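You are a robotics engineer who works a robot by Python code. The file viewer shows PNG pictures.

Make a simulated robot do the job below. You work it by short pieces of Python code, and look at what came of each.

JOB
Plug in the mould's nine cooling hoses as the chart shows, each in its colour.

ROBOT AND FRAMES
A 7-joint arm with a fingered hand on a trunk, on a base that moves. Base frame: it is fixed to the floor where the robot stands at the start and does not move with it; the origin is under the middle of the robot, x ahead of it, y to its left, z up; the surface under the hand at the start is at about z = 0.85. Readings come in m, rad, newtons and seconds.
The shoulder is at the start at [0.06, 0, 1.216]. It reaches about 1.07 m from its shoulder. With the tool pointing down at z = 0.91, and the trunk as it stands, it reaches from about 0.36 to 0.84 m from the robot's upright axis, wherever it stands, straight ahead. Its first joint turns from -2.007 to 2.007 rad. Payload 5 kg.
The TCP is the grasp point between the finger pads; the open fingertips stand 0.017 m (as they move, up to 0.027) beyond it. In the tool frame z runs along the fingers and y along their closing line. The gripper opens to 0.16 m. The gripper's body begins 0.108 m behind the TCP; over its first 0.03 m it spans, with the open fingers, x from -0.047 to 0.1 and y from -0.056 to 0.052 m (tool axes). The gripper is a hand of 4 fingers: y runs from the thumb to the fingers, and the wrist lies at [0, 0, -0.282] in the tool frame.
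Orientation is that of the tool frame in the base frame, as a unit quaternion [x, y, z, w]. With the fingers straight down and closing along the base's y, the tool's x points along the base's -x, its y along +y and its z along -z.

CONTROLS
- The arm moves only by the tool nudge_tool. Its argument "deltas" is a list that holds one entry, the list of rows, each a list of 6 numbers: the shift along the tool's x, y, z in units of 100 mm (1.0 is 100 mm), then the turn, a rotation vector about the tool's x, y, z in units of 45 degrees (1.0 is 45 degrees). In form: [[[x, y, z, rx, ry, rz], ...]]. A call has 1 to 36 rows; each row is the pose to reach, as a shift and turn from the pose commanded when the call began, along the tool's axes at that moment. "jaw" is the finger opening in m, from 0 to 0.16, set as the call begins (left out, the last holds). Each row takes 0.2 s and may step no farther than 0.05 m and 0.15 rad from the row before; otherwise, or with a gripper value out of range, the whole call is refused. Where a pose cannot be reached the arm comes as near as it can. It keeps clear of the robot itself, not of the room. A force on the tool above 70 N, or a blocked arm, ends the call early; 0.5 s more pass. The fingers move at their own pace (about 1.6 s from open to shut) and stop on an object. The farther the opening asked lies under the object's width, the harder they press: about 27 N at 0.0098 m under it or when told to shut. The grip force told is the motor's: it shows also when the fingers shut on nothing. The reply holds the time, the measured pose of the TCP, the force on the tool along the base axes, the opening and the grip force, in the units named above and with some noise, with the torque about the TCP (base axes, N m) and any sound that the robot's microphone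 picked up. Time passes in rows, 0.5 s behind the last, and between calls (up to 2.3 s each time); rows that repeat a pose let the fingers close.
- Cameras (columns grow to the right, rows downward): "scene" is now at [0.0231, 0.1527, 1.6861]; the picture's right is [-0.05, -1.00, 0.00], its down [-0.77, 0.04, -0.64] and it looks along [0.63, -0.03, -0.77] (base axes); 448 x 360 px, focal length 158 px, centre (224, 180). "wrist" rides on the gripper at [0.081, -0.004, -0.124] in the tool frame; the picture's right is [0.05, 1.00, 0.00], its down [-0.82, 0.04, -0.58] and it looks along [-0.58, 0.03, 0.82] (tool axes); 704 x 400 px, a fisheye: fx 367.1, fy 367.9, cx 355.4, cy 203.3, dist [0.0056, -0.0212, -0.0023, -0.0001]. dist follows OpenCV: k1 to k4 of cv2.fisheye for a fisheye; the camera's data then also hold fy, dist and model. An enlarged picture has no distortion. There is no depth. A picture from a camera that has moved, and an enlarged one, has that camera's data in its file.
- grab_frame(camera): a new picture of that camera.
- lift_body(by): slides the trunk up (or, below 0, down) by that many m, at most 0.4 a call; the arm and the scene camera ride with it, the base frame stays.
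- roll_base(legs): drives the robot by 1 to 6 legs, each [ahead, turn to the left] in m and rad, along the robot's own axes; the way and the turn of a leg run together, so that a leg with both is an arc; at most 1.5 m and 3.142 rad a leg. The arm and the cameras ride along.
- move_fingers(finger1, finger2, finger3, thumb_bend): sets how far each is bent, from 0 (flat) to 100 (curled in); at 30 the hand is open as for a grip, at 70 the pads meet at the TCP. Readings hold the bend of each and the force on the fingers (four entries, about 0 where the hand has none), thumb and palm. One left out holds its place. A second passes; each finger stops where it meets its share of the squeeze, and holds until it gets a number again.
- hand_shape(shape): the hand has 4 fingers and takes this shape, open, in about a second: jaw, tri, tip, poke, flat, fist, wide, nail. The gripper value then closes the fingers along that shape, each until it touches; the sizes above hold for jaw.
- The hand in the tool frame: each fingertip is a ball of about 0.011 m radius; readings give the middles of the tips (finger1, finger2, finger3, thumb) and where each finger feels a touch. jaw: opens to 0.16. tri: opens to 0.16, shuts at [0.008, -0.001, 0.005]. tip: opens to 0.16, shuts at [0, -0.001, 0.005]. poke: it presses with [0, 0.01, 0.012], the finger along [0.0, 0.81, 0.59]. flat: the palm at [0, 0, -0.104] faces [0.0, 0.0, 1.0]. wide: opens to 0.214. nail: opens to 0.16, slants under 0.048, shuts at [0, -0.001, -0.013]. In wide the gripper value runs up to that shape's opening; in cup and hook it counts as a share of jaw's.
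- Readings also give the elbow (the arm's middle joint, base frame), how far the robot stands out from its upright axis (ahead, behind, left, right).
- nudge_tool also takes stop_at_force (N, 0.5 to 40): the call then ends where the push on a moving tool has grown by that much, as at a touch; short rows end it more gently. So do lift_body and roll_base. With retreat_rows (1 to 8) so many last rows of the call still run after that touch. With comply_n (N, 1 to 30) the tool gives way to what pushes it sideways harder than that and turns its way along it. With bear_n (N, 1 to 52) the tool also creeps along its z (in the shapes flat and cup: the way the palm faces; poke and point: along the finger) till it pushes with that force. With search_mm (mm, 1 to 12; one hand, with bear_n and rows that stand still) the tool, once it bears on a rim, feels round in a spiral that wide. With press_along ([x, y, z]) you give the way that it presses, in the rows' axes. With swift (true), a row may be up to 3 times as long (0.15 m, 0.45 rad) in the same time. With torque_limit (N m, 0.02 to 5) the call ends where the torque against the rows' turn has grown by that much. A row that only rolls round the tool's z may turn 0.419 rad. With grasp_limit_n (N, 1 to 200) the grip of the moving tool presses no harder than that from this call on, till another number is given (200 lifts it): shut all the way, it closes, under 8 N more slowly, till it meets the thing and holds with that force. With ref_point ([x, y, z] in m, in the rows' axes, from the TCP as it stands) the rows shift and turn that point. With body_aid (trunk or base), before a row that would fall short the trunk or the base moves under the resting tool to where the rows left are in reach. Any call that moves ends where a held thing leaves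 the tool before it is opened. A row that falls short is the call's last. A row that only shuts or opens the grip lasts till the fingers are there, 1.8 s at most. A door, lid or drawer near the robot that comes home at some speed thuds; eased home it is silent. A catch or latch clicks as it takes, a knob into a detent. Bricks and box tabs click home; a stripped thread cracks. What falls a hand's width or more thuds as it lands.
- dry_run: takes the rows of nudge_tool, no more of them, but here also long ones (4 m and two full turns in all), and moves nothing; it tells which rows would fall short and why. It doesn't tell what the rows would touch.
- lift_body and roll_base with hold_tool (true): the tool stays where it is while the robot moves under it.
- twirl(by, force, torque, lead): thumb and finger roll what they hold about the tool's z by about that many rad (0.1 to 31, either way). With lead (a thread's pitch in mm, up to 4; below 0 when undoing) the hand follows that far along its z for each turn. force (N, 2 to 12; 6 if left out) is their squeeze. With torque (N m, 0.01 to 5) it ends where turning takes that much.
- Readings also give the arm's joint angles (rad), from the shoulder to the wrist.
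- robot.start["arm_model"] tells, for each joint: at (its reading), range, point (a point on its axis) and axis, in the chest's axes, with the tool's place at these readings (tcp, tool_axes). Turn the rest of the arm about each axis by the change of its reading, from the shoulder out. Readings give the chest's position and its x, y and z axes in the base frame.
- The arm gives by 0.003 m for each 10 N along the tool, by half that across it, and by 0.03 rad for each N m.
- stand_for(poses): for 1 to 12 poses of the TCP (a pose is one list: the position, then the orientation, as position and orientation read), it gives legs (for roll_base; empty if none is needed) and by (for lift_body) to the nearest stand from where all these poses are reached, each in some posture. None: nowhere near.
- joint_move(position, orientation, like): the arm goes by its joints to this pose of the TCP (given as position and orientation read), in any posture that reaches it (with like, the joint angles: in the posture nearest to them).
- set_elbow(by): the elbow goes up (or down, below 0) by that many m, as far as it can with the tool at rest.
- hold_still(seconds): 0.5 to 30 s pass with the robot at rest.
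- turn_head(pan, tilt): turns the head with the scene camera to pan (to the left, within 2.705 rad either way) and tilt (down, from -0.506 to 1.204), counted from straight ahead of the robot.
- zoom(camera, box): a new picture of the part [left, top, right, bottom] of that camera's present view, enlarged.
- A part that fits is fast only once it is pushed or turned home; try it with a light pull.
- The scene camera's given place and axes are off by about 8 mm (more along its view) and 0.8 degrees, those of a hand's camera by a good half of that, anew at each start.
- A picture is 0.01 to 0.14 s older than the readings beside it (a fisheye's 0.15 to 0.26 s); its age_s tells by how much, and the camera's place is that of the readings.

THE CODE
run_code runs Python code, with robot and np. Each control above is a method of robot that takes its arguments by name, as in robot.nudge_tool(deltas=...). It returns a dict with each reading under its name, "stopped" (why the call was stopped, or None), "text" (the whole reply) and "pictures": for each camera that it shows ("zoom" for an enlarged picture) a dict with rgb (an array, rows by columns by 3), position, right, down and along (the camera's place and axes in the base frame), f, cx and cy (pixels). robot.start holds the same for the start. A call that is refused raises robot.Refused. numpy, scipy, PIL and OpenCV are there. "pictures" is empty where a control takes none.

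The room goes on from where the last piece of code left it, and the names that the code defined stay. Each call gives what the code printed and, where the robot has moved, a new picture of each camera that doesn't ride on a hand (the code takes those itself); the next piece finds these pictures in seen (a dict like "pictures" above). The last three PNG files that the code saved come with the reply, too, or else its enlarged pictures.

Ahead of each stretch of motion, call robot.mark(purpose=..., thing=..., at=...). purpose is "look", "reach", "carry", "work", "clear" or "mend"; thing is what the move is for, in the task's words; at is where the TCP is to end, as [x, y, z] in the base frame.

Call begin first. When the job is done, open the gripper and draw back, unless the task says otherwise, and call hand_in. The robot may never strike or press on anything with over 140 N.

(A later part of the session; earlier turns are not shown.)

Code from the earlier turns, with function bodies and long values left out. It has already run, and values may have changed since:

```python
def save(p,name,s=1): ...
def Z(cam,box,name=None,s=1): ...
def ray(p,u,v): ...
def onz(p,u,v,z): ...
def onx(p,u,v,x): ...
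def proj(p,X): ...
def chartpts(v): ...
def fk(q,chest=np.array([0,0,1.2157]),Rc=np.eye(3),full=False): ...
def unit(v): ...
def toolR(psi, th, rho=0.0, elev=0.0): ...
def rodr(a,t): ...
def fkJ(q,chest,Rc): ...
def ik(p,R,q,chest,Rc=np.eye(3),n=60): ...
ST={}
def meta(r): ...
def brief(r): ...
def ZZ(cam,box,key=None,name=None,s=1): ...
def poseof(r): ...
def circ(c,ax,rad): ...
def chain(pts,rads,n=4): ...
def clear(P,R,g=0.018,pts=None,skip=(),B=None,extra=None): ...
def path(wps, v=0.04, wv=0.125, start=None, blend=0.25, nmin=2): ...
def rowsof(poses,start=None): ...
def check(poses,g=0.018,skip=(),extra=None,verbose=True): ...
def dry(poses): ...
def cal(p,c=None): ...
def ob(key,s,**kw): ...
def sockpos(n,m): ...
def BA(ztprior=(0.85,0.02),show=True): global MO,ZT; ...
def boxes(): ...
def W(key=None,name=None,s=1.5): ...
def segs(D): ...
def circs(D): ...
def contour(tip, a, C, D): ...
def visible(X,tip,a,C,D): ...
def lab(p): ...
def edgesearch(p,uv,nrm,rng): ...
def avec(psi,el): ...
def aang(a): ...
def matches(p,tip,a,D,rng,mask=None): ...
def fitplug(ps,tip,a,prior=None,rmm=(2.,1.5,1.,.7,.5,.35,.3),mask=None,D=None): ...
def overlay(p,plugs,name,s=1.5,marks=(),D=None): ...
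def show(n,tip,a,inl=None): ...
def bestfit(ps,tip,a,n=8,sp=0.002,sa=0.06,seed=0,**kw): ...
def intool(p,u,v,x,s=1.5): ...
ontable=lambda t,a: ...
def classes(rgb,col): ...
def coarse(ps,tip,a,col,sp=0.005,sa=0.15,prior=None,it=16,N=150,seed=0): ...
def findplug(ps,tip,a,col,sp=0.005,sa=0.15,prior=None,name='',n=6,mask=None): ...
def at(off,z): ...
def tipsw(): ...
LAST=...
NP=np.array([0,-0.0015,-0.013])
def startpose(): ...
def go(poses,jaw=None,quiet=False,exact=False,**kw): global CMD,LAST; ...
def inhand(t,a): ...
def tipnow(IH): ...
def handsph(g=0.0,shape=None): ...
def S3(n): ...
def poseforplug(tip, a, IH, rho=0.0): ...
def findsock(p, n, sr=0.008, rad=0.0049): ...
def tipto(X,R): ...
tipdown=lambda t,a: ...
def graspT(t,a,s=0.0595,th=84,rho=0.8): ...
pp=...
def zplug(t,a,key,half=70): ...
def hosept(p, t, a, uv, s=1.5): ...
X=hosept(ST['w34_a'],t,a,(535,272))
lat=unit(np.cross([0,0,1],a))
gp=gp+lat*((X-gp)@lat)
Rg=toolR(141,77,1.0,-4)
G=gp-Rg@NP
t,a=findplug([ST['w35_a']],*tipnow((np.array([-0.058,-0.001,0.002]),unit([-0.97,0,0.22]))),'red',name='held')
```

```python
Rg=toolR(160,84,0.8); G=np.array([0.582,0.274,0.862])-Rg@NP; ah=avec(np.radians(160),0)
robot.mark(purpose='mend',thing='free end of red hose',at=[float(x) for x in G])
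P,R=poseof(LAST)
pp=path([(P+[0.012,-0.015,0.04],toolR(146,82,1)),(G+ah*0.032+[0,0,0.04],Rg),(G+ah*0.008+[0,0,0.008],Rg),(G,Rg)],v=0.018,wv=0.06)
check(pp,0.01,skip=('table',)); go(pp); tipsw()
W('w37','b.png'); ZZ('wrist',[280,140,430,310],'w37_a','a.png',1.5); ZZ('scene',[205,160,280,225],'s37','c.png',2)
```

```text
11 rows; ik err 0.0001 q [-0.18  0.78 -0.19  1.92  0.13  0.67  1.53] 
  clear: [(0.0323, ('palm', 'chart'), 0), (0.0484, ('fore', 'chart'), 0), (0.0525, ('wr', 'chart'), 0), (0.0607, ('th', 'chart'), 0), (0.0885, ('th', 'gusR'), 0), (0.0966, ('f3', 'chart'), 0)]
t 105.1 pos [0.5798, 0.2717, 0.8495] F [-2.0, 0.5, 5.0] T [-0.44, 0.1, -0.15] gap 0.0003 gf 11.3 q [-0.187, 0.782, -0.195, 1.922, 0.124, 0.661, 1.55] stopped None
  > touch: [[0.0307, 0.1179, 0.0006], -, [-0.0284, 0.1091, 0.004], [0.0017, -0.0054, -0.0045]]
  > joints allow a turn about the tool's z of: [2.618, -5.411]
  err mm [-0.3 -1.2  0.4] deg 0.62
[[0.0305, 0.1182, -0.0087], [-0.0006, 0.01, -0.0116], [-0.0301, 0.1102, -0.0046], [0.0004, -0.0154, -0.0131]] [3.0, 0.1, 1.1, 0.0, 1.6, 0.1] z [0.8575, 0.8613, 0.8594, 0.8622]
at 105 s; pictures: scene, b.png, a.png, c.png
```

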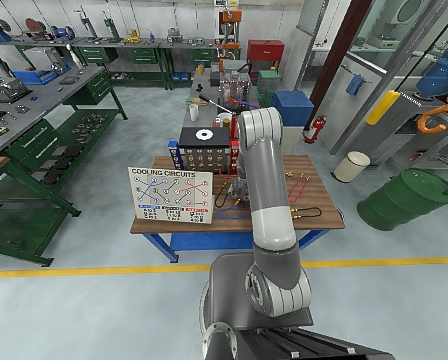

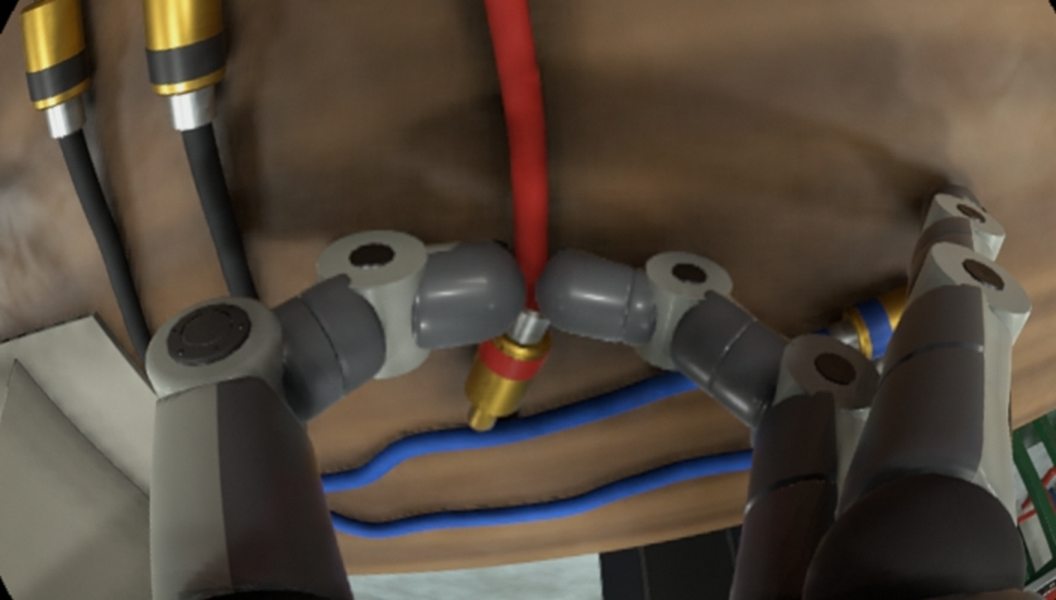

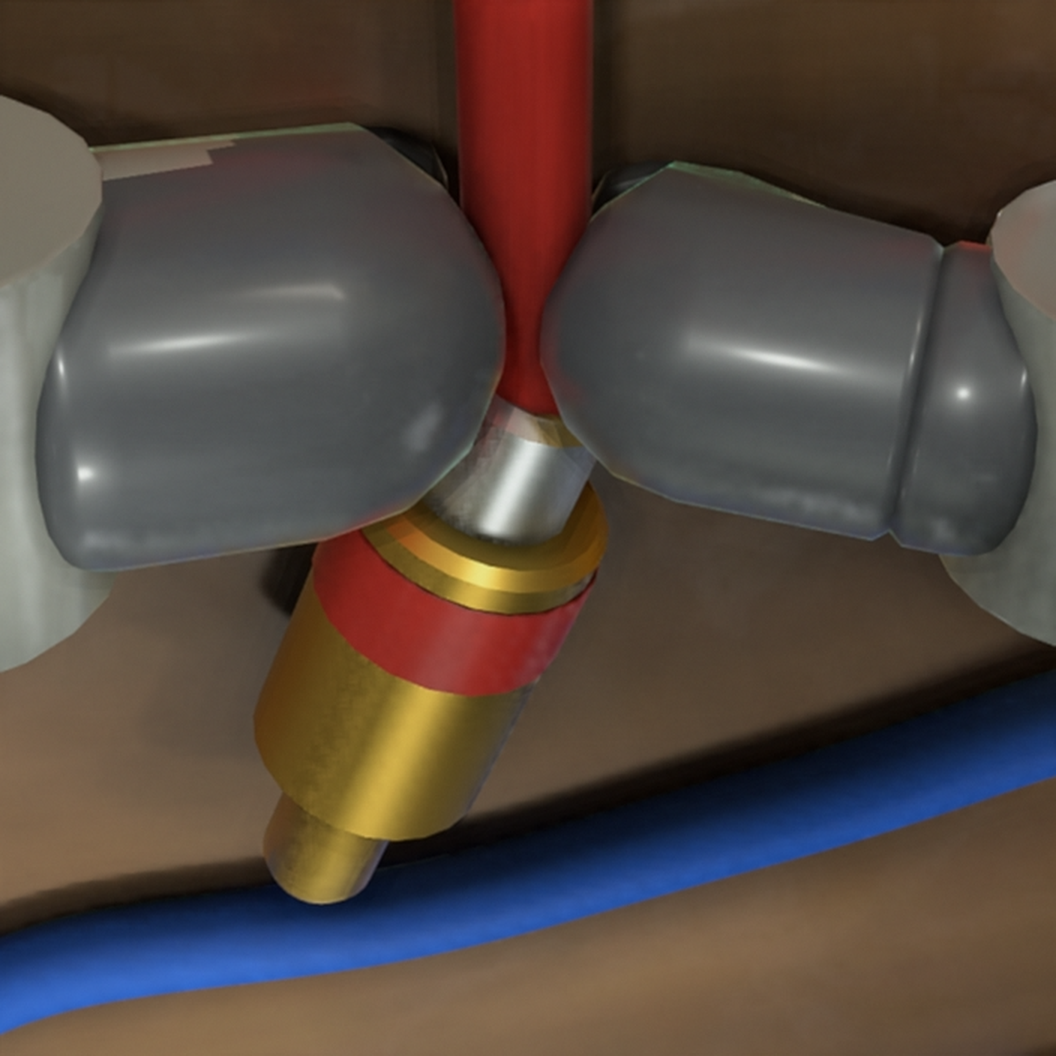

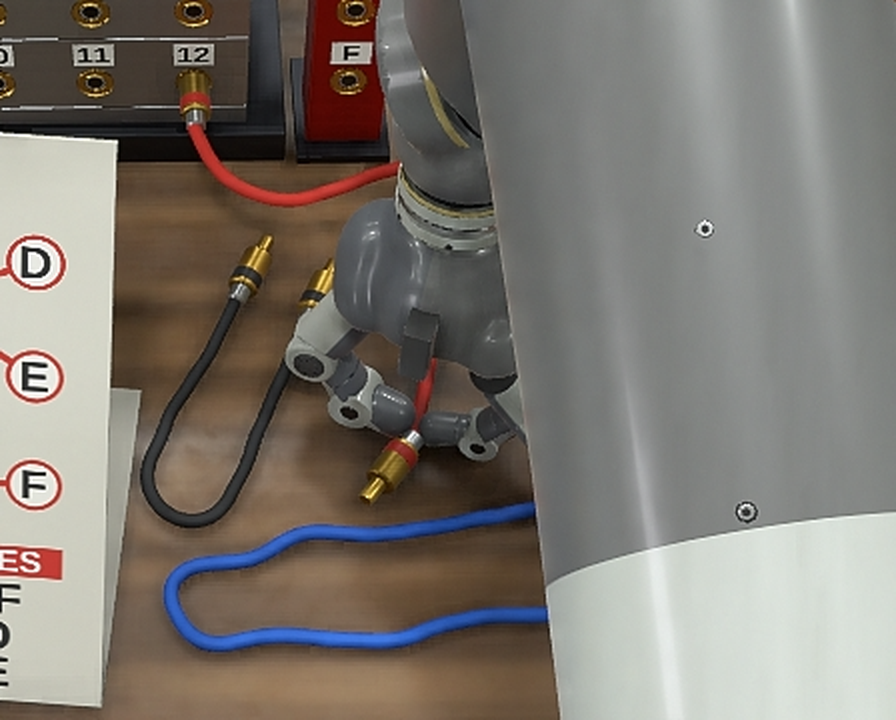

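```python
go([(G+[0,0,0.001],Rg)]*2,jaw=0.02); tipsw()
W('w38','b.png'); ZZ('wrist',[270,130,440,310],'w38_a'); ZZ('scene',[205,160,280,225],'s38','c.png',2)
t,a=findplug([ST['w38_a']],*tipnow((np.array([-0.057,-0.018,-0.003]),unit([-0.94,-0.3,0.1]))),'red',name='free'); inhand(t,a); overlay(ST['w38_a'],[(t,a)],'a.png')
```

```text
t 106.8 pos [0.58, 0.2722, 0.8492] F [-1.1, 0.4, 0.1] T [-0.08, 0.0, 0.01] gap 0.019 gf 0.0 q [-0.173, 0.782, -0.185, 1.918, 0.126, 0.668, 1.527] stopped None
  > touch: [[0.0307, 0.1208, -0.0016], -, -, -]
  > joints allow a turn about the tool's z of: [2.618, -5.411]
  err mm [-0.1 -0.7 -0.9] deg 0.34
[[0.0298, 0.1212, -0.0121], [-0.0004, 0.0214, -0.0115], [-0.0298, 0.125, -0.0141], [0.0004, -0.023, -0.0138]] [0.5, 0.0, 0.0, 0.0, 0.1, 0.0] z [0.8595, 0.861, 0.8681, 0.8626]
free tip [0.5449 0.3374 0.8729] psi 55.7 el 30.3 inl (28, 266)
  in hand: s 0.0332 off [-0.0626 -0.0202  0.0127] theta -163.5 yaw -56.0 tip [-0.0574 -0.0492 -0.0181]
at 107 s; pictures: scene, b.png, c.png, a.png
```

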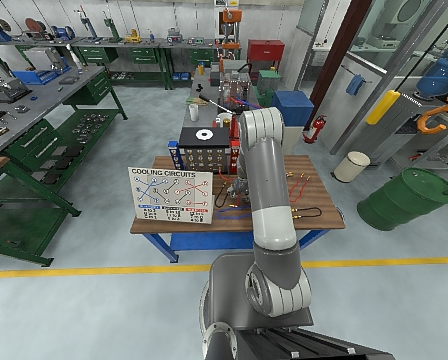

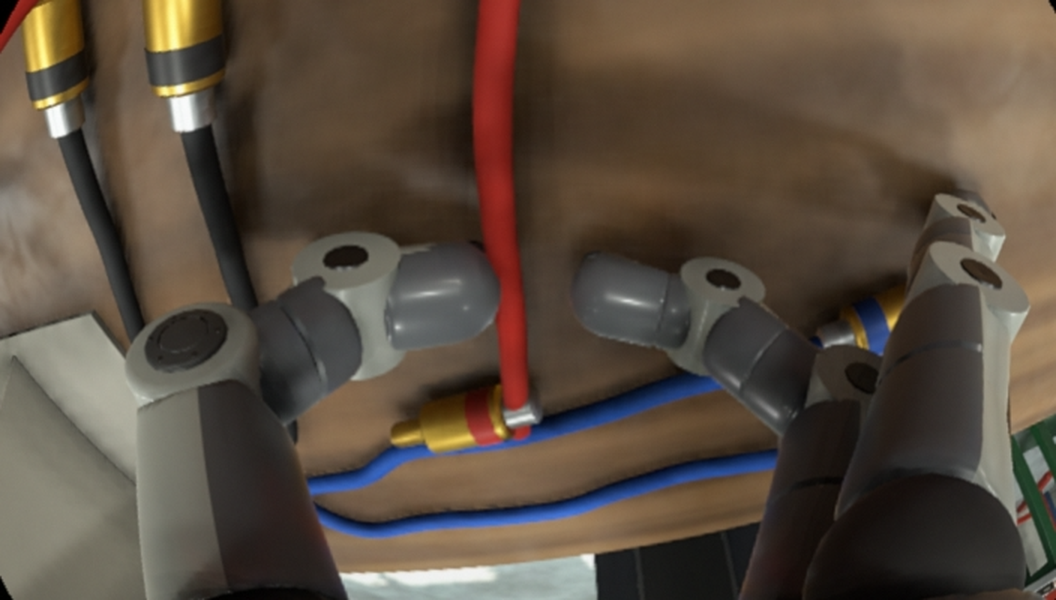

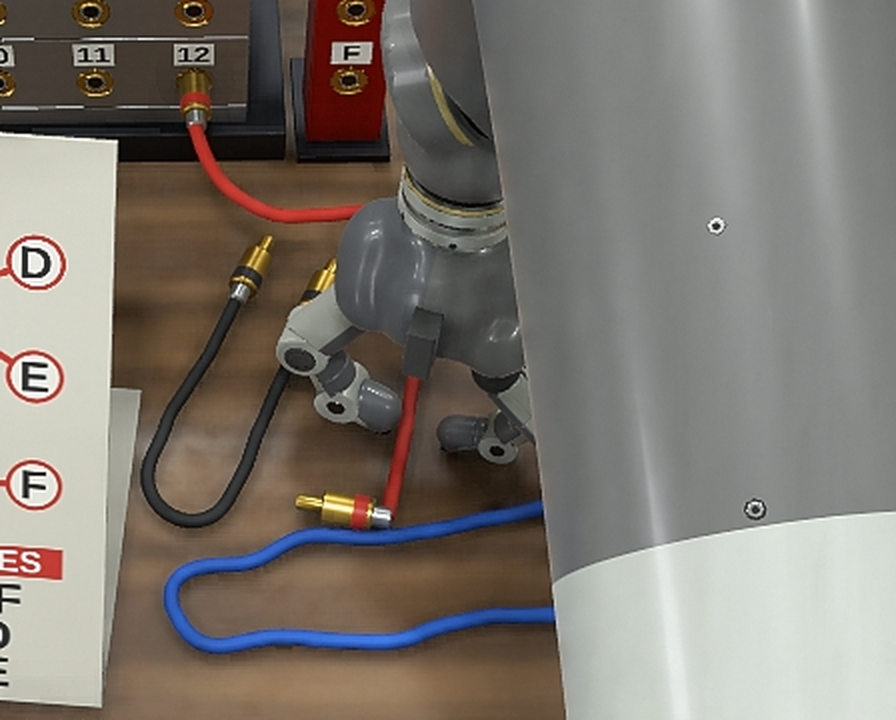

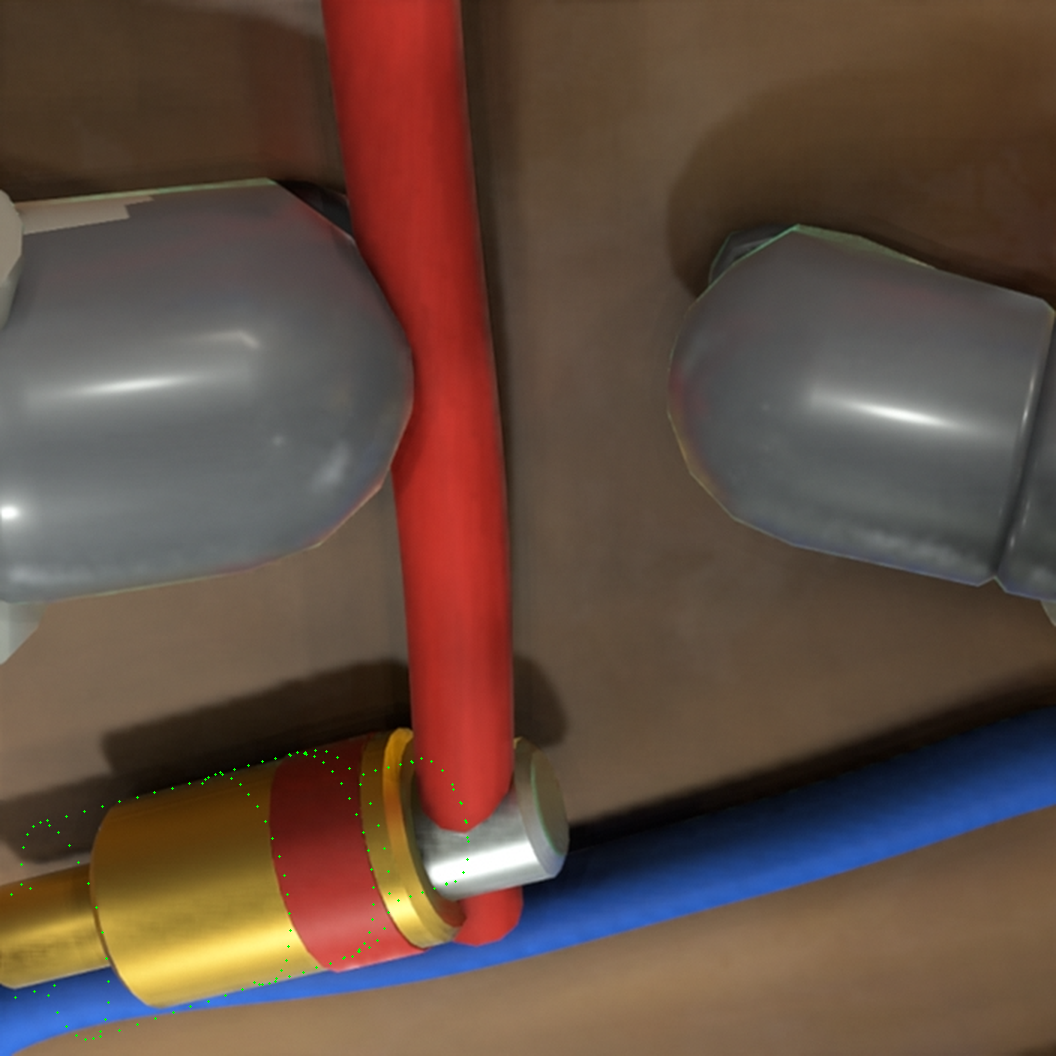

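```python
LAST=robot.hold_still(seconds=1.5); brief(LAST)
W('w39','b.png'); ZZ('wrist',[240,170,420,340],'w39_a','a.png',1.5); ZZ('scene',[205,160,280,225],'s39','c.png',2)
```

```text
t 108.3 pos [0.58, 0.2721, 0.8492] F [0.5, -0.2, -0.2] T [0.01, -0.02, 0.01] gap 0.0201 gf 0.1 q [-0.168, 0.782, -0.182, 1.918, 0.129, 0.667, 1.524] stopped None
  > mean force: [-0.06, -0.02, 0.14]
at 108 s; pictures: scene, b.png, a.png, c.png
```

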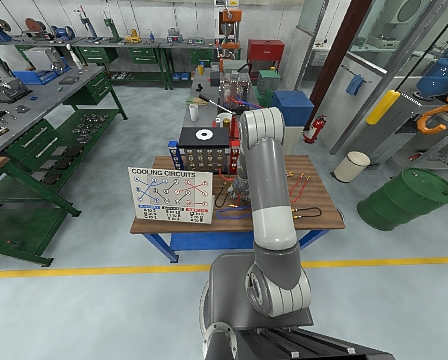

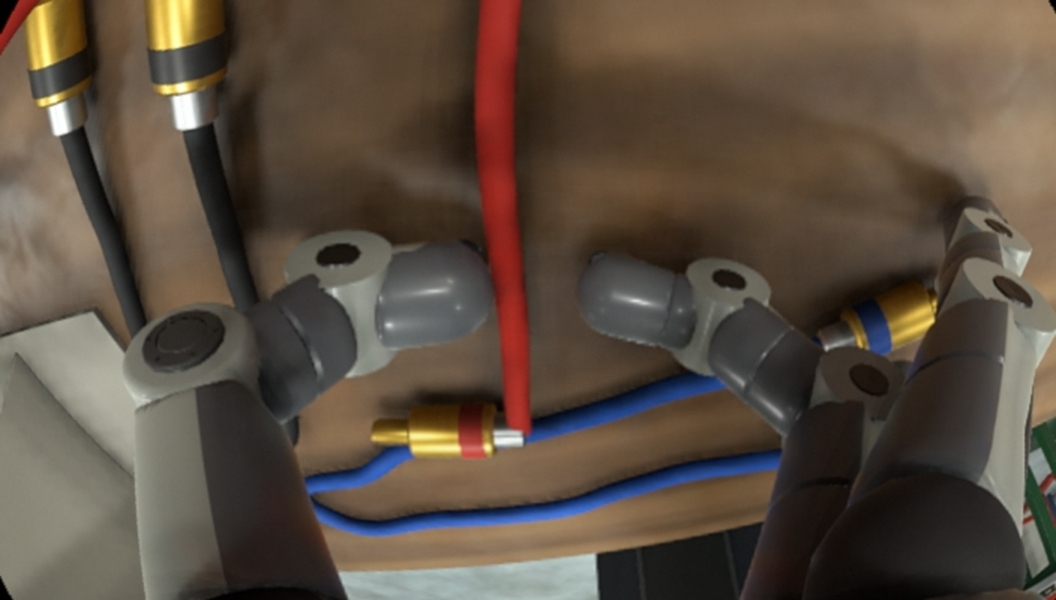

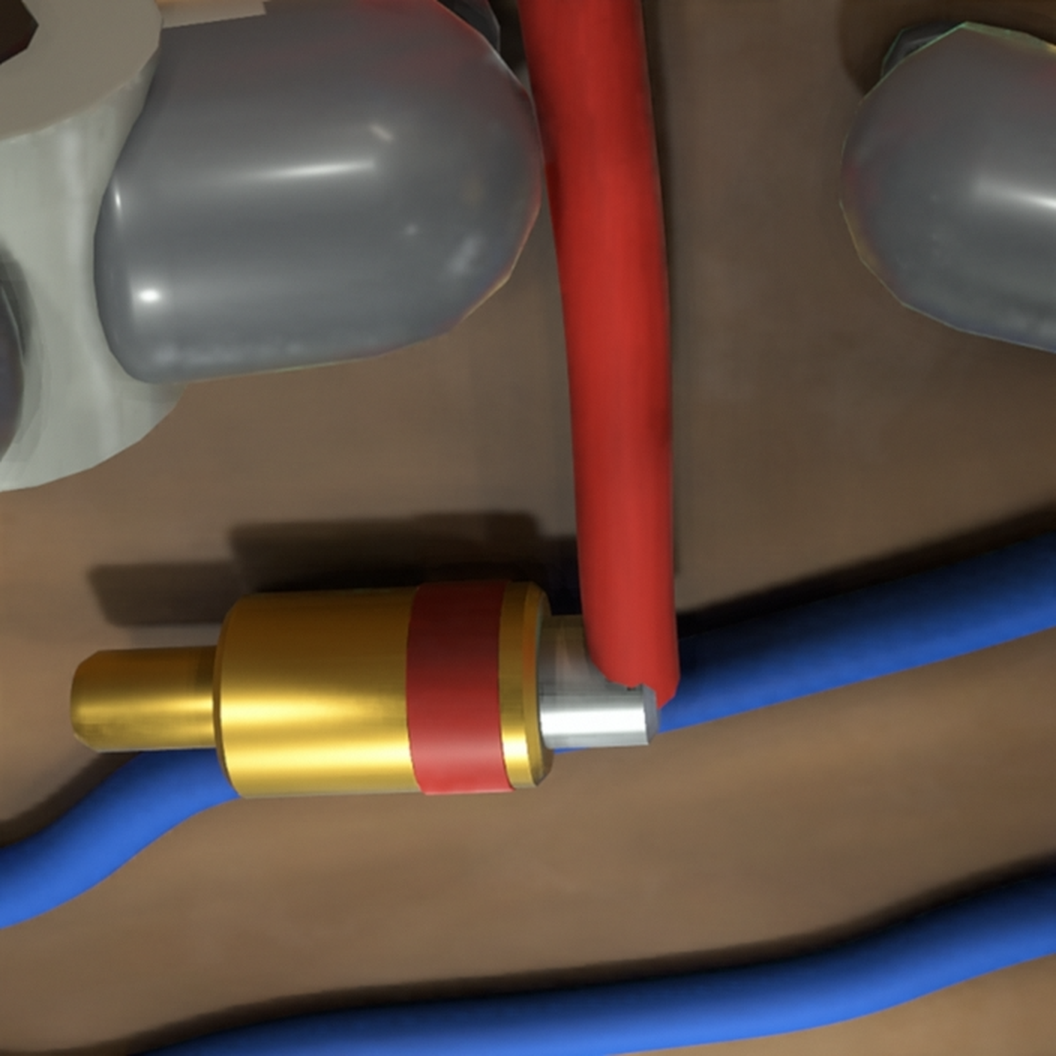

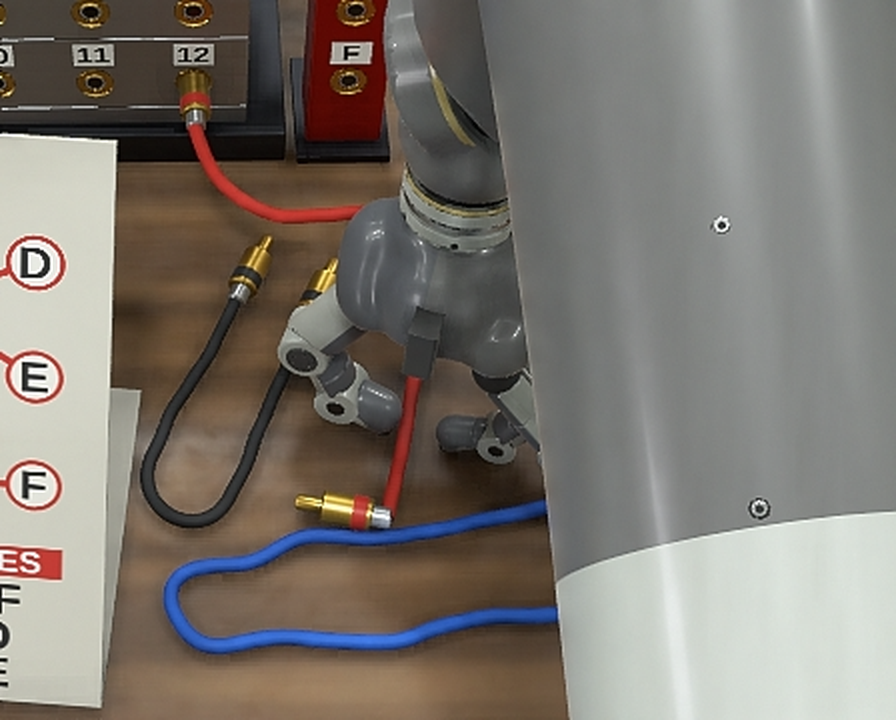

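```python
P,R=poseof(LAST); Gc=G-R[:,1]*0.003; Gc[2]=0.8483
go([(Gc,Rg)]*3,jaw=0.0); tipsw()
pp=path([(Gc+[0.005,-0.003,0.05],Rg),([0.57,0.23,0.96],toolR(-165,84)),([0.56,0.20,0.97],toolR(-100,84))],v=0.025,wv=0.11)
check(pp,0.0,skip=('table',)); go(pp); tipsw()
W('w40','b.png'); ZZ('scene',[195,140,295,230],'s40','c.png',2)
```

```text
t 109.4 pos [0.5818, 0.2756, 0.8498] F [-0.4, 0.1, 5.4] T [0.01, -0.03, 0.04] gap 0.003 gf 13.4 q [-0.173, 0.784, -0.182, 1.915, 0.129, 0.668, 1.529] stopped None
  > mean force: [-0.03, 0.51, 2.86]
  > touch: [-, [0.0059, 0.0039, -0.0007], -, [0.0074, -0.0068, -0.0013]]
  > joints allow a turn about the tool's z of: [2.618, -5.411]
  err mm [ 0.6 -0.1  1.5] deg 0.46
[[0.0292, 0.1252, -0.0153], [0.0011, 0.0119, -0.0108], [-0.0298, 0.125, -0.0141], [-0.0006, -0.0168, -0.0126]] [0.0, 2.9, 0.1, 0.1, 2.7, 0.0] z [0.8627, 0.8605, 0.8679, 0.8623]
20 rows; ik err 0.0002 q [ 0.12  0.45  0.06  2.08 -0.41  0.74  0.11] 
  clear: [(0.0996, ('cam', 'postR'), 2), (0.1122, ('fore', 'chart'), 0), (0.1135, ('palm', 'chart'), 2), (0.1163, ('wr', 'chart'), 0), (0.1172, ('cam', 'chart'), 17), (0.1196, ('cam', 'top'), 5)]
t 113.9 pos [0.559, 0.2005, 0.9689] F [0.3, 0.8, -0.8] T [0.0, 0.01, -0.01] gap 0.0 gf 27.0 q [0.098, 0.447, 0.044, 2.086, -0.4, 0.737, 0.103] stopped None
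  > joints allow a turn about the tool's z of: [4.712, -3.491]
  err mm [-1.   0.5 -1.1] deg 0.04
[[0.0296, 0.0953, 0.0046], [0.0004, 0.01, -0.012], [-0.03, 0.0951, 0.0046], [-0.0004, -0.0143, -0.014]] [0.0, 0.0, 0.0, 0.0, 0.0, 0.0] z [0.9613, 0.9808, 0.9675, 0.9829]
at 115 s; pictures: scene, b.png, c.png
```

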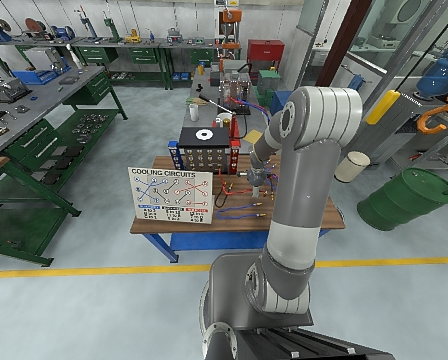

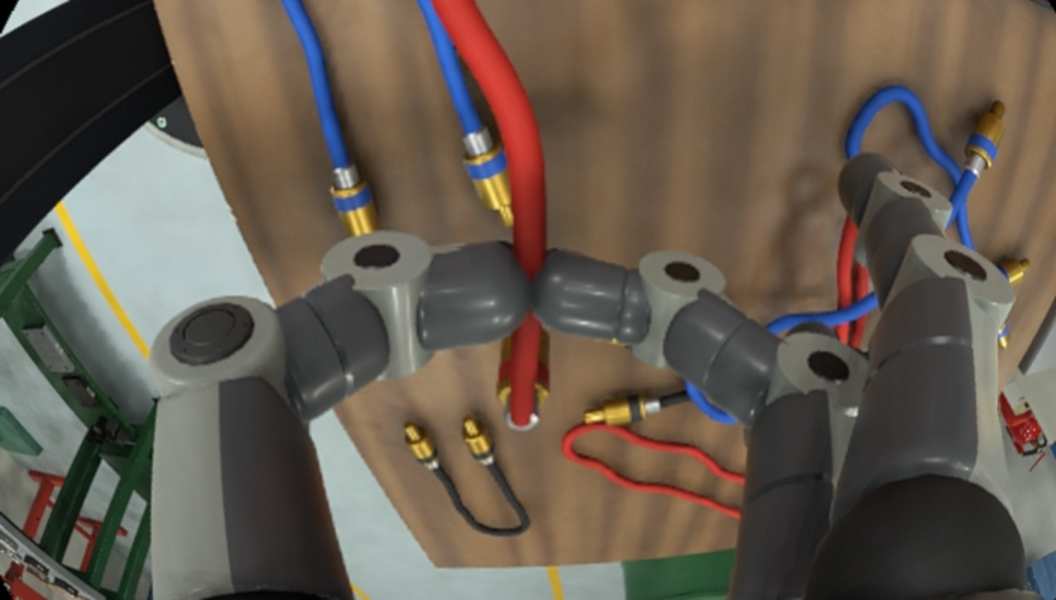

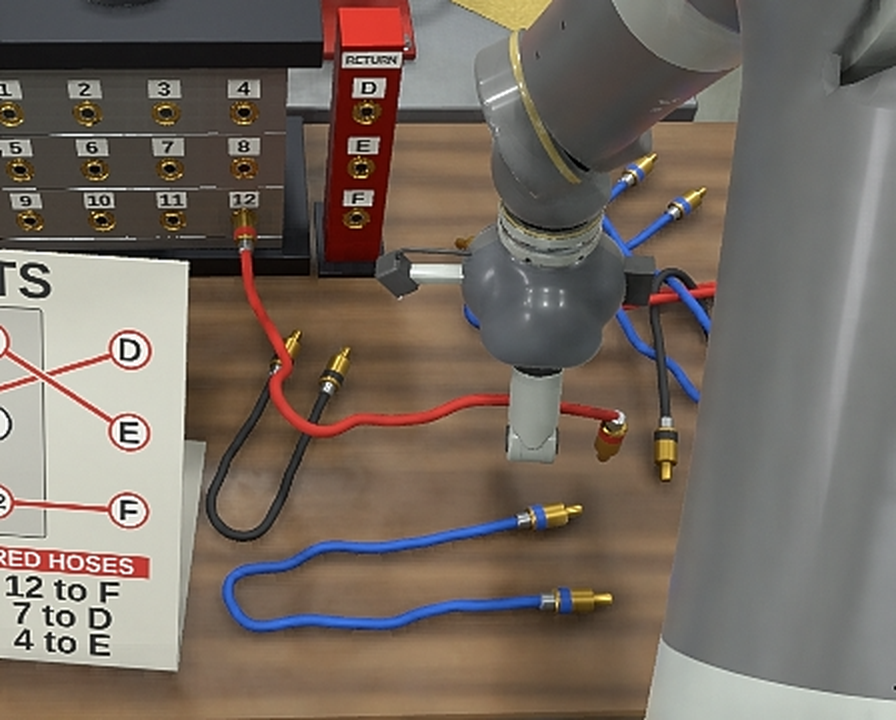

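```python
hd=-62; ah=avec(np.radians(hd),0); Rg=toolR(hd,86,3); J=np.array([0.632,0.205,0.0])
def pin(X,z,R): X=np.array(X,float); X[2]=z; return (X-R@NP,R)
robot.mark(purpose='mend',thing='free end of red hose',at=[0.608,0.249,0.862])
pp=path([pin(J+ah*0.012,0.925,Rg),pin(J+ah*0.0,0.903,Rg),pin(J-ah*0.03,0.888,Rg),pin(J-ah*0.052,0.874,Rg)],v=0.02,wv=0.08)
check(pp,0.0); go(pp); tipsw()
W('w41','a.png')
go([pp[-1]]*3,jaw=0.024); LAST=robot.hold_still(seconds=0.6); tipsw()
W('w42','b.png'); ZZ('scene',[205,150,280,220],'s42','c.png',2)
```

```text
15 rows; ik err 0.0002 q [ 0.12  0.72  0.15  2.   -0.49  0.43 -0.25] 
  clear: [(-0.0007, ('f1', 'table'), 14), (0.0035, ('f3', 'table'), 14), (0.0123, ('th', 'table'), 14), (0.014, ('f2', 'table'), 14), (0.0724, ('f3', 'postR'), 11), (0.0801, ('f1', 'postR'), 9)]
t 118.6 pos [0.6124, 0.2521, 0.861] F [0.6, -1.0, 5.0] T [0.36, -0.35, -0.11] gap 0.0 gf 27.5 q [0.126, 0.716, 0.152, 2.009, -0.476, 0.401, -0.244] stopped None
  > touch: [[0.0361, 0.1023, 0.0092], -, -, -]
  > joints allow a turn about the tool's z of: [4.712, -3.142]
  err mm [ 2.5  1.  -0.1] deg 1.23
[[0.0294, 0.0983, 0.0027], [0.0002, 0.0085, -0.0103], [-0.03, 0.0939, 0.0049], [-0.0004, -0.0143, -0.014]] [5.5, 0.0, 0.0, 0.0, 0.1, 0.0] z [0.8636, 0.8719, 0.8651, 0.8739]
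t 120.4 pos [0.6085, 0.2508, 0.8608] F [-0.7, 0.5, -0.2] T [0.0, -0.03, 0.0] gap 0.0243 gf 0.0 q [0.117, 0.723, 0.148, 1.993, -0.485, 0.442, -0.258] stopped None
  > mean force: [0.36, 0.03, 0.25]
  > joints allow a turn about the tool's z of: [4.887, -3.142]
  err mm [-1.4 -0.3 -0.3] deg 0.56
[[0.03, 0.1244, -0.0157], [0.0002, 0.0228, -0.0118], [-0.0299, 0.1237, -0.0125], [-0.0009, -0.0256, -0.0139]] [0.0, 0.1, 0.0, 0.0, 0.0, 0.0] z [0.8798, 0.8735, 0.8807, 0.8736]
at 121 s; pictures: scene, a.png, b.png, c.png
```

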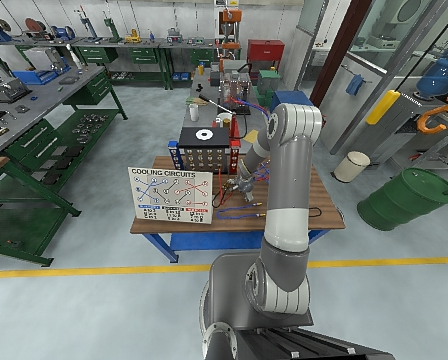

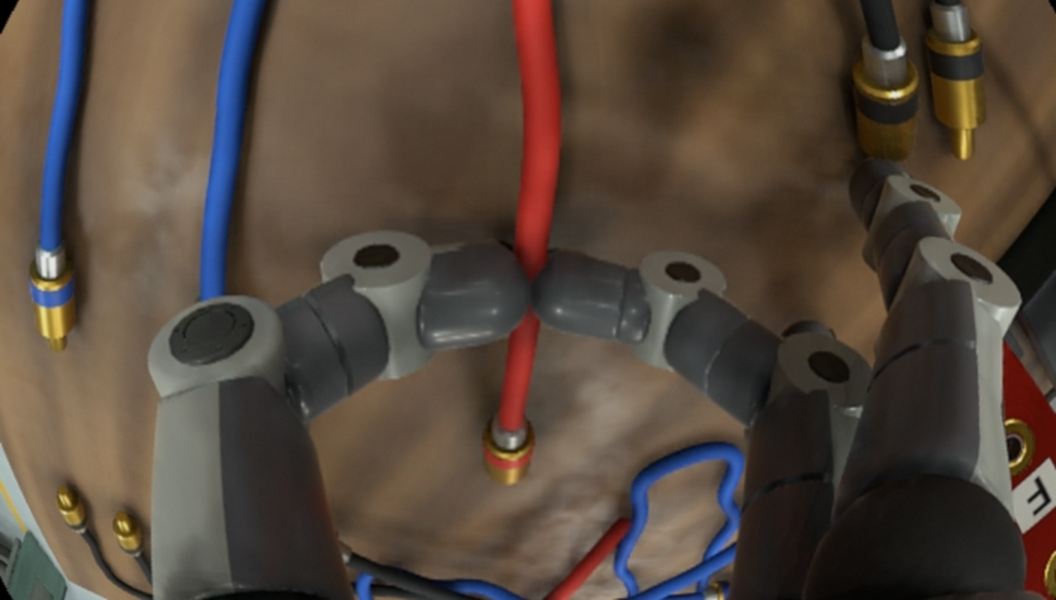

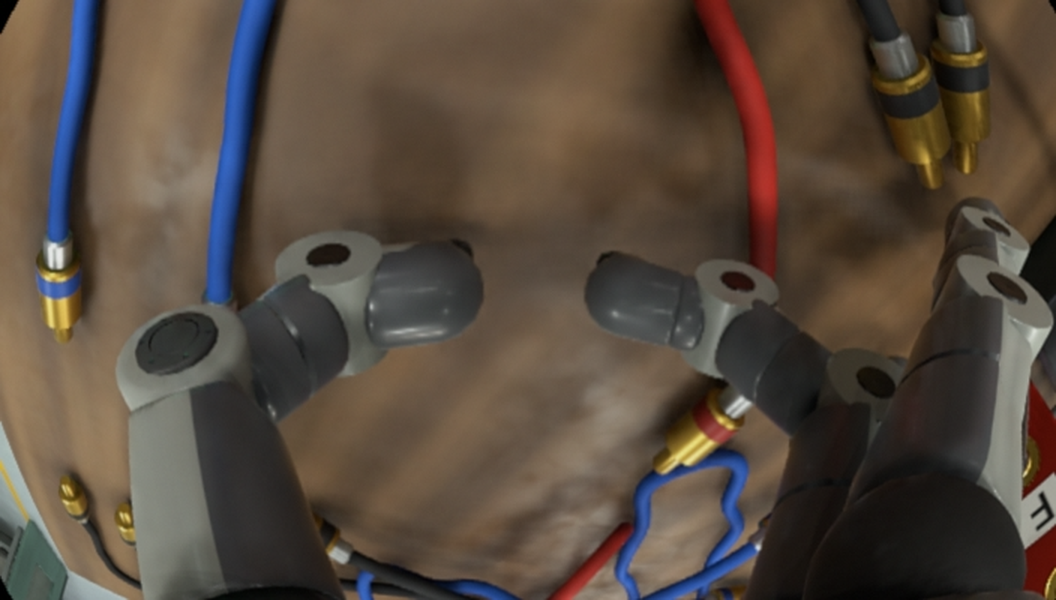

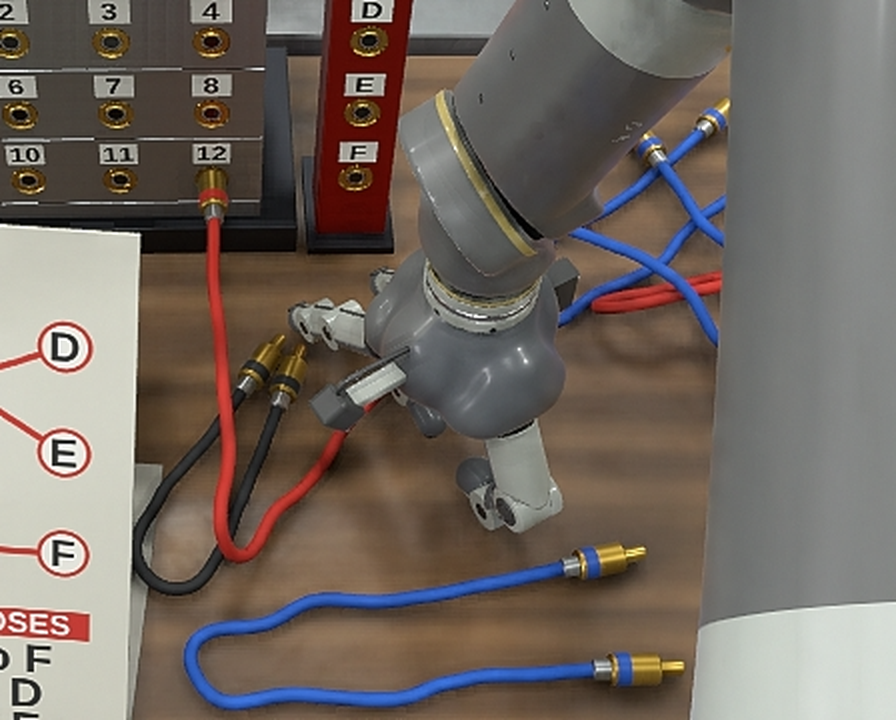

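```python
def guess(p,tip_uv,rear_uv,s=1.5,zt=0.859,zr=0.859):
    q=cal(p); t=onz(q,(tip_uv[0]+.5)/s-.5,(tip_uv[1]+.5)/s-.5,zt); r=onz(q,(rear_uv[0]+.5)/s-.5,(rear_uv[1]+.5)/s-.5,zr); print('len',np.linalg.norm(t-r)); return t,unit(t-r)
t,a=guess(ST['w42'],(660,466),(744,400)); show('guess',t,a)
zplug(t,a,'w42_a',60); t,a=findplug([ST['w42_a']],t,a,'red',name='free'); overlay(ST['w42_a'],[(t,a)],'a.png')
q=cal(ST['w42'])
for n,uv in dict(B2loop=(710,455),R3loop=(622,528),hose=(762,250),hose2=(755,120),K1R=(932,185),K1L=(965,170)).items(): print(n,onz(q,uv[0]/1.5,uv[1]/1.5,0.856))
```

```text
len 0.04640432969579852
guess tip [0.7057 0.1914 0.859 ] psi -92.1 el 0.0 inl None
free tip [0.706  0.1904 0.859 ] psi -88.4 el 0.0 inl (100, 558)
B2loop [0.7249 0.2034 0.856 ]
R3loop [0.7301 0.1369 0.856 ]
hose [0.6657 0.2867 0.856 ]
hose2 [0.6354 0.3148 0.856 ]
K1R [0.7015 0.3387 0.856 ]
K1L [0.7095 0.3517 0.856 ]
at 121 s; pictures: a.png
```

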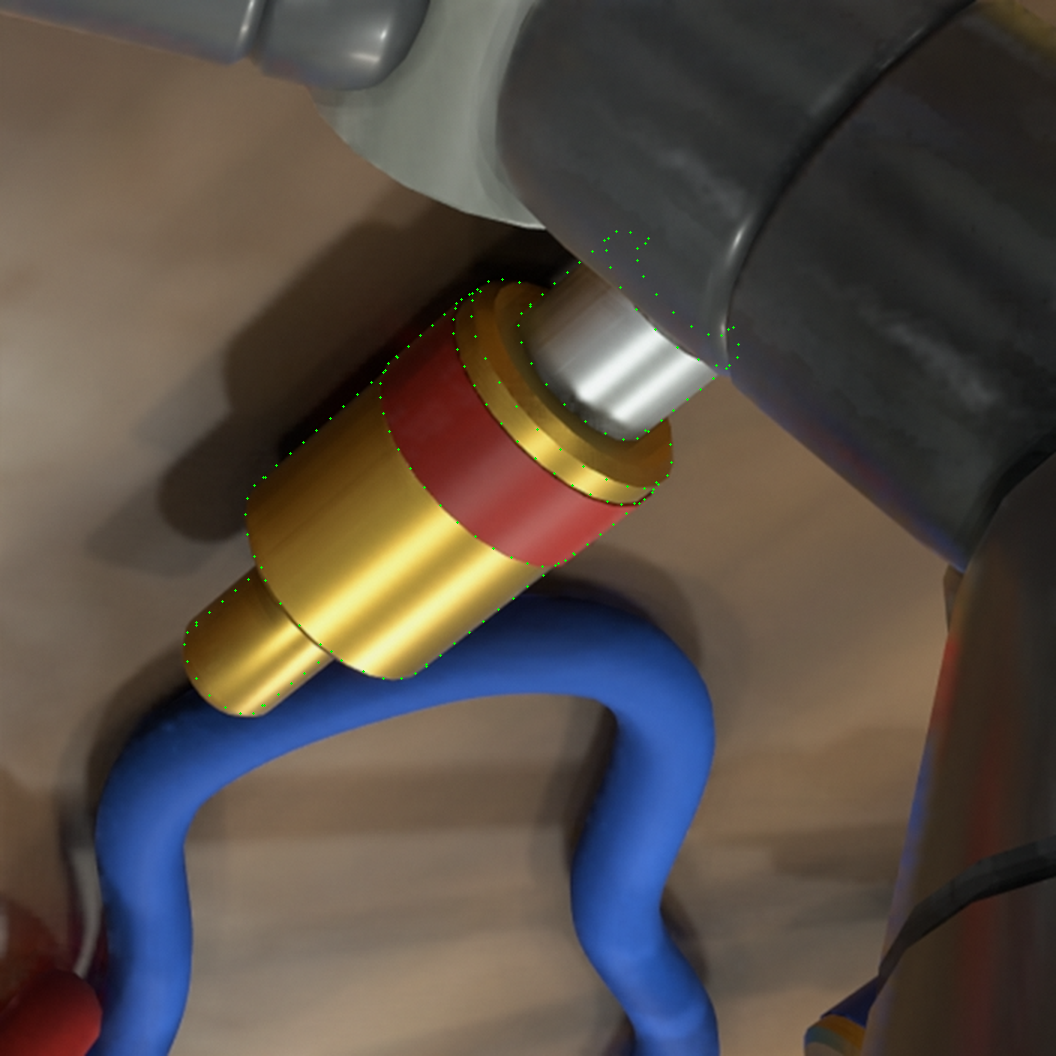

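```python
def tri(*obs_):
    A=np.zeros((3,3));b=np.zeros(3); L=[]
    for key,uv,s in obs_:
        o,d=ray(cal(ST[key]),(uv[0]+.5)/s-.5,(uv[1]+.5)/s-.5); M_=np.eye(3)-np.outer(d,d); A+=M_; b+=M_@o; L.append((M_,o))
    X=np.linalg.solve(A,b); return X,round(1000*max(np.linalg.norm(M_@(X-o)) for M_,o in L),1)
b3Lt=tri(('s1_h2',(72,243),2),('p4',(227,245),2),('w1_h2',(934,766),1.5)); b3Lr=tri(('s1_h2',(137,257),2),('p4',(293,261),2),('w1_h2',(895,735),1.5)); print(b3Lt,b3Lr)
b3Rt=tri(('s1_h2',(240,141),2),('p4',(455,120),2),('w1_h2',(718,874),1.5)); b3Rr=tri(('s1_h2',(276,189),2),('p4',(486,176),2),('w1_h2',(702,817),1.5)); print(b3Rt,b3Rr)
def plugsph(t,a): return np.array([np.r_[t-a*s,r] for s,r in((0.003,.004),(0.01,.004),(0.021,.0095),(0.029,.0095),(0.036,.0095),(0.048,.006))])
EX={'b3L':plugsph(b3Lt[0],unit(b3Lt[0]-b3Lr[0]))}
for dy in(0,-6,-12,-18):
    Rg=toolR(-88.4+dy,88,1); gp=t-a*0.049; gp[2]=0.8615; print(dy,[c for c in clear(gp-Rg@NP,Rg,0.02,extra=EX,skip=('table',))[:5]])
ZZ('scene',[225,150,275,190],'s43','a.png',2)
```

```text
(array([0.8227, 0.203 , 0.8499]), np.float64(0.7)) (array([0.7899, 0.1715, 0.8734]), np.float64(0.8))
(array([0.9015, 0.0873, 0.8566]), np.float64(0.6)) (array([0.8576, 0.0741, 0.8601]), np.float64(0.9))
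0 [(-0.0083, 'f1', 'postR'), (0.0054, 'f3', 'b3L'), (0.0278, 'f2', 'postR'), (0.0367, 'palm', 'postR'), (0.0476, 'wr', 'postR')]
-6 [(-0.0005, 'f3', 'b3L'), (0.0011, 'f1', 'postR'), (0.0337, 'f2', 'postR'), (0.0344, 'palm', 'postR'), (0.0467, 'f1', 'b3L')]
-12 [(-0.0066, 'f3', 'b3L'), (0.0088, 'f1', 'postR'), (0.0328, 'palm', 'postR'), (0.0342, 'f1', 'b3L'), (0.0401, 'f2', 'postR')]
-18 [(-0.0103, 'f3', 'b3L'), (0.0169, 'f1', 'postR'), (0.0219, 'f1', 'b3L'), (0.0319, 'palm', 'postR'), (0.0398, 'f2', 'b3L')]
at 121 s; pictures: a.png
```

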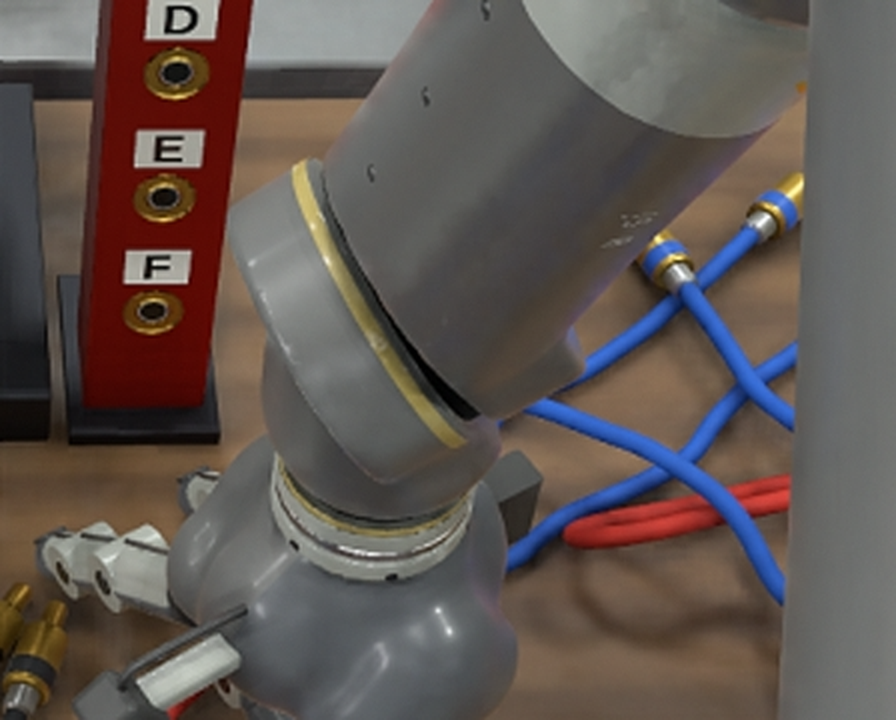

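```python
Rg=toolR(-97,86,1.8); gp=t-a*0.0485; G=pin(gp,0.8615,Rg)[0]
robot.mark(purpose='reach',thing='free plug of red hose',at=[float(x) for x in G])
P,R=poseof(LAST)
pp=path([(P+[0.005,-0.003,0.025],toolR(-70,86,3)),(G+[-0.03,-0.008,0.045],Rg),(G+[0,0,0.03],Rg),(G+[0,0,0.004],Rg)],v=0.02,wv=0.09)
check(pp,0.022,extra=EX,skip=('table',)); go(pp,jaw=0.024); tipsw()
W('w44','b.png'); ZZ('wrist',[270,130,440,310],'w44_a')
t,a=findplug([ST['w44_a']],t,a,'red',name='free',sp=0.003,sa=0.08); inhand(t,a); overlay(ST['w44_a'],[(t,a)],'a.png')
```

```text
12 rows; ik err 0.0002 q [ 0.02  0.9   0.03  1.6  -0.35  0.73  0.07] 
  clear: [(-0.0006, ('f3', 'b3L'), 11), (0.0034, ('f1', 'postR'), 10), (0.0339, ('palm', 'postR'), 10), (0.0354, ('f2', 'postR'), 10), (0.0418, ('f1', 'b3L'), 11), (0.0436, ('fore', 'postR'), 11)]
t 124.0 pos [0.706, 0.2382, 0.8516] F [0.7, 0.9, 0.3] T [0.01, -0.1, 0.07] gap 0.0246 gf 0.0 q [0.012, 0.904, 0.021, 1.599, -0.344, 0.721, 0.07] stopped None
  > touch: [-, -, [-0.0318, 0.1133, -0.0099], -]
  > joints allow a turn about the tool's z of: [4.189, -3.491]
  err mm [-0.4  0.4 -1. ] deg 0.40
[[0.03, 0.1244, -0.0157], [0.0002, 0.0228, -0.0118], [-0.0299, 0.1237, -0.0125], [-0.0009, -0.0256, -0.0139]] [0.0, 0.0, 0.7, 0.0, 0.0, 0.0] z [0.8697, 0.8642, 0.8707, 0.8646]
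free tip [0.7058 0.1909 0.8596] psi -88.4 el 0.2 inl (102, 392)
  in hand: s 0.0485 off [0.0004 0.0001 0.0051] theta 85.9 yaw 8.3 tip [-0.0474  0.0056 -0.0045]
at 124 s; pictures: scene, b.png, a.png
```

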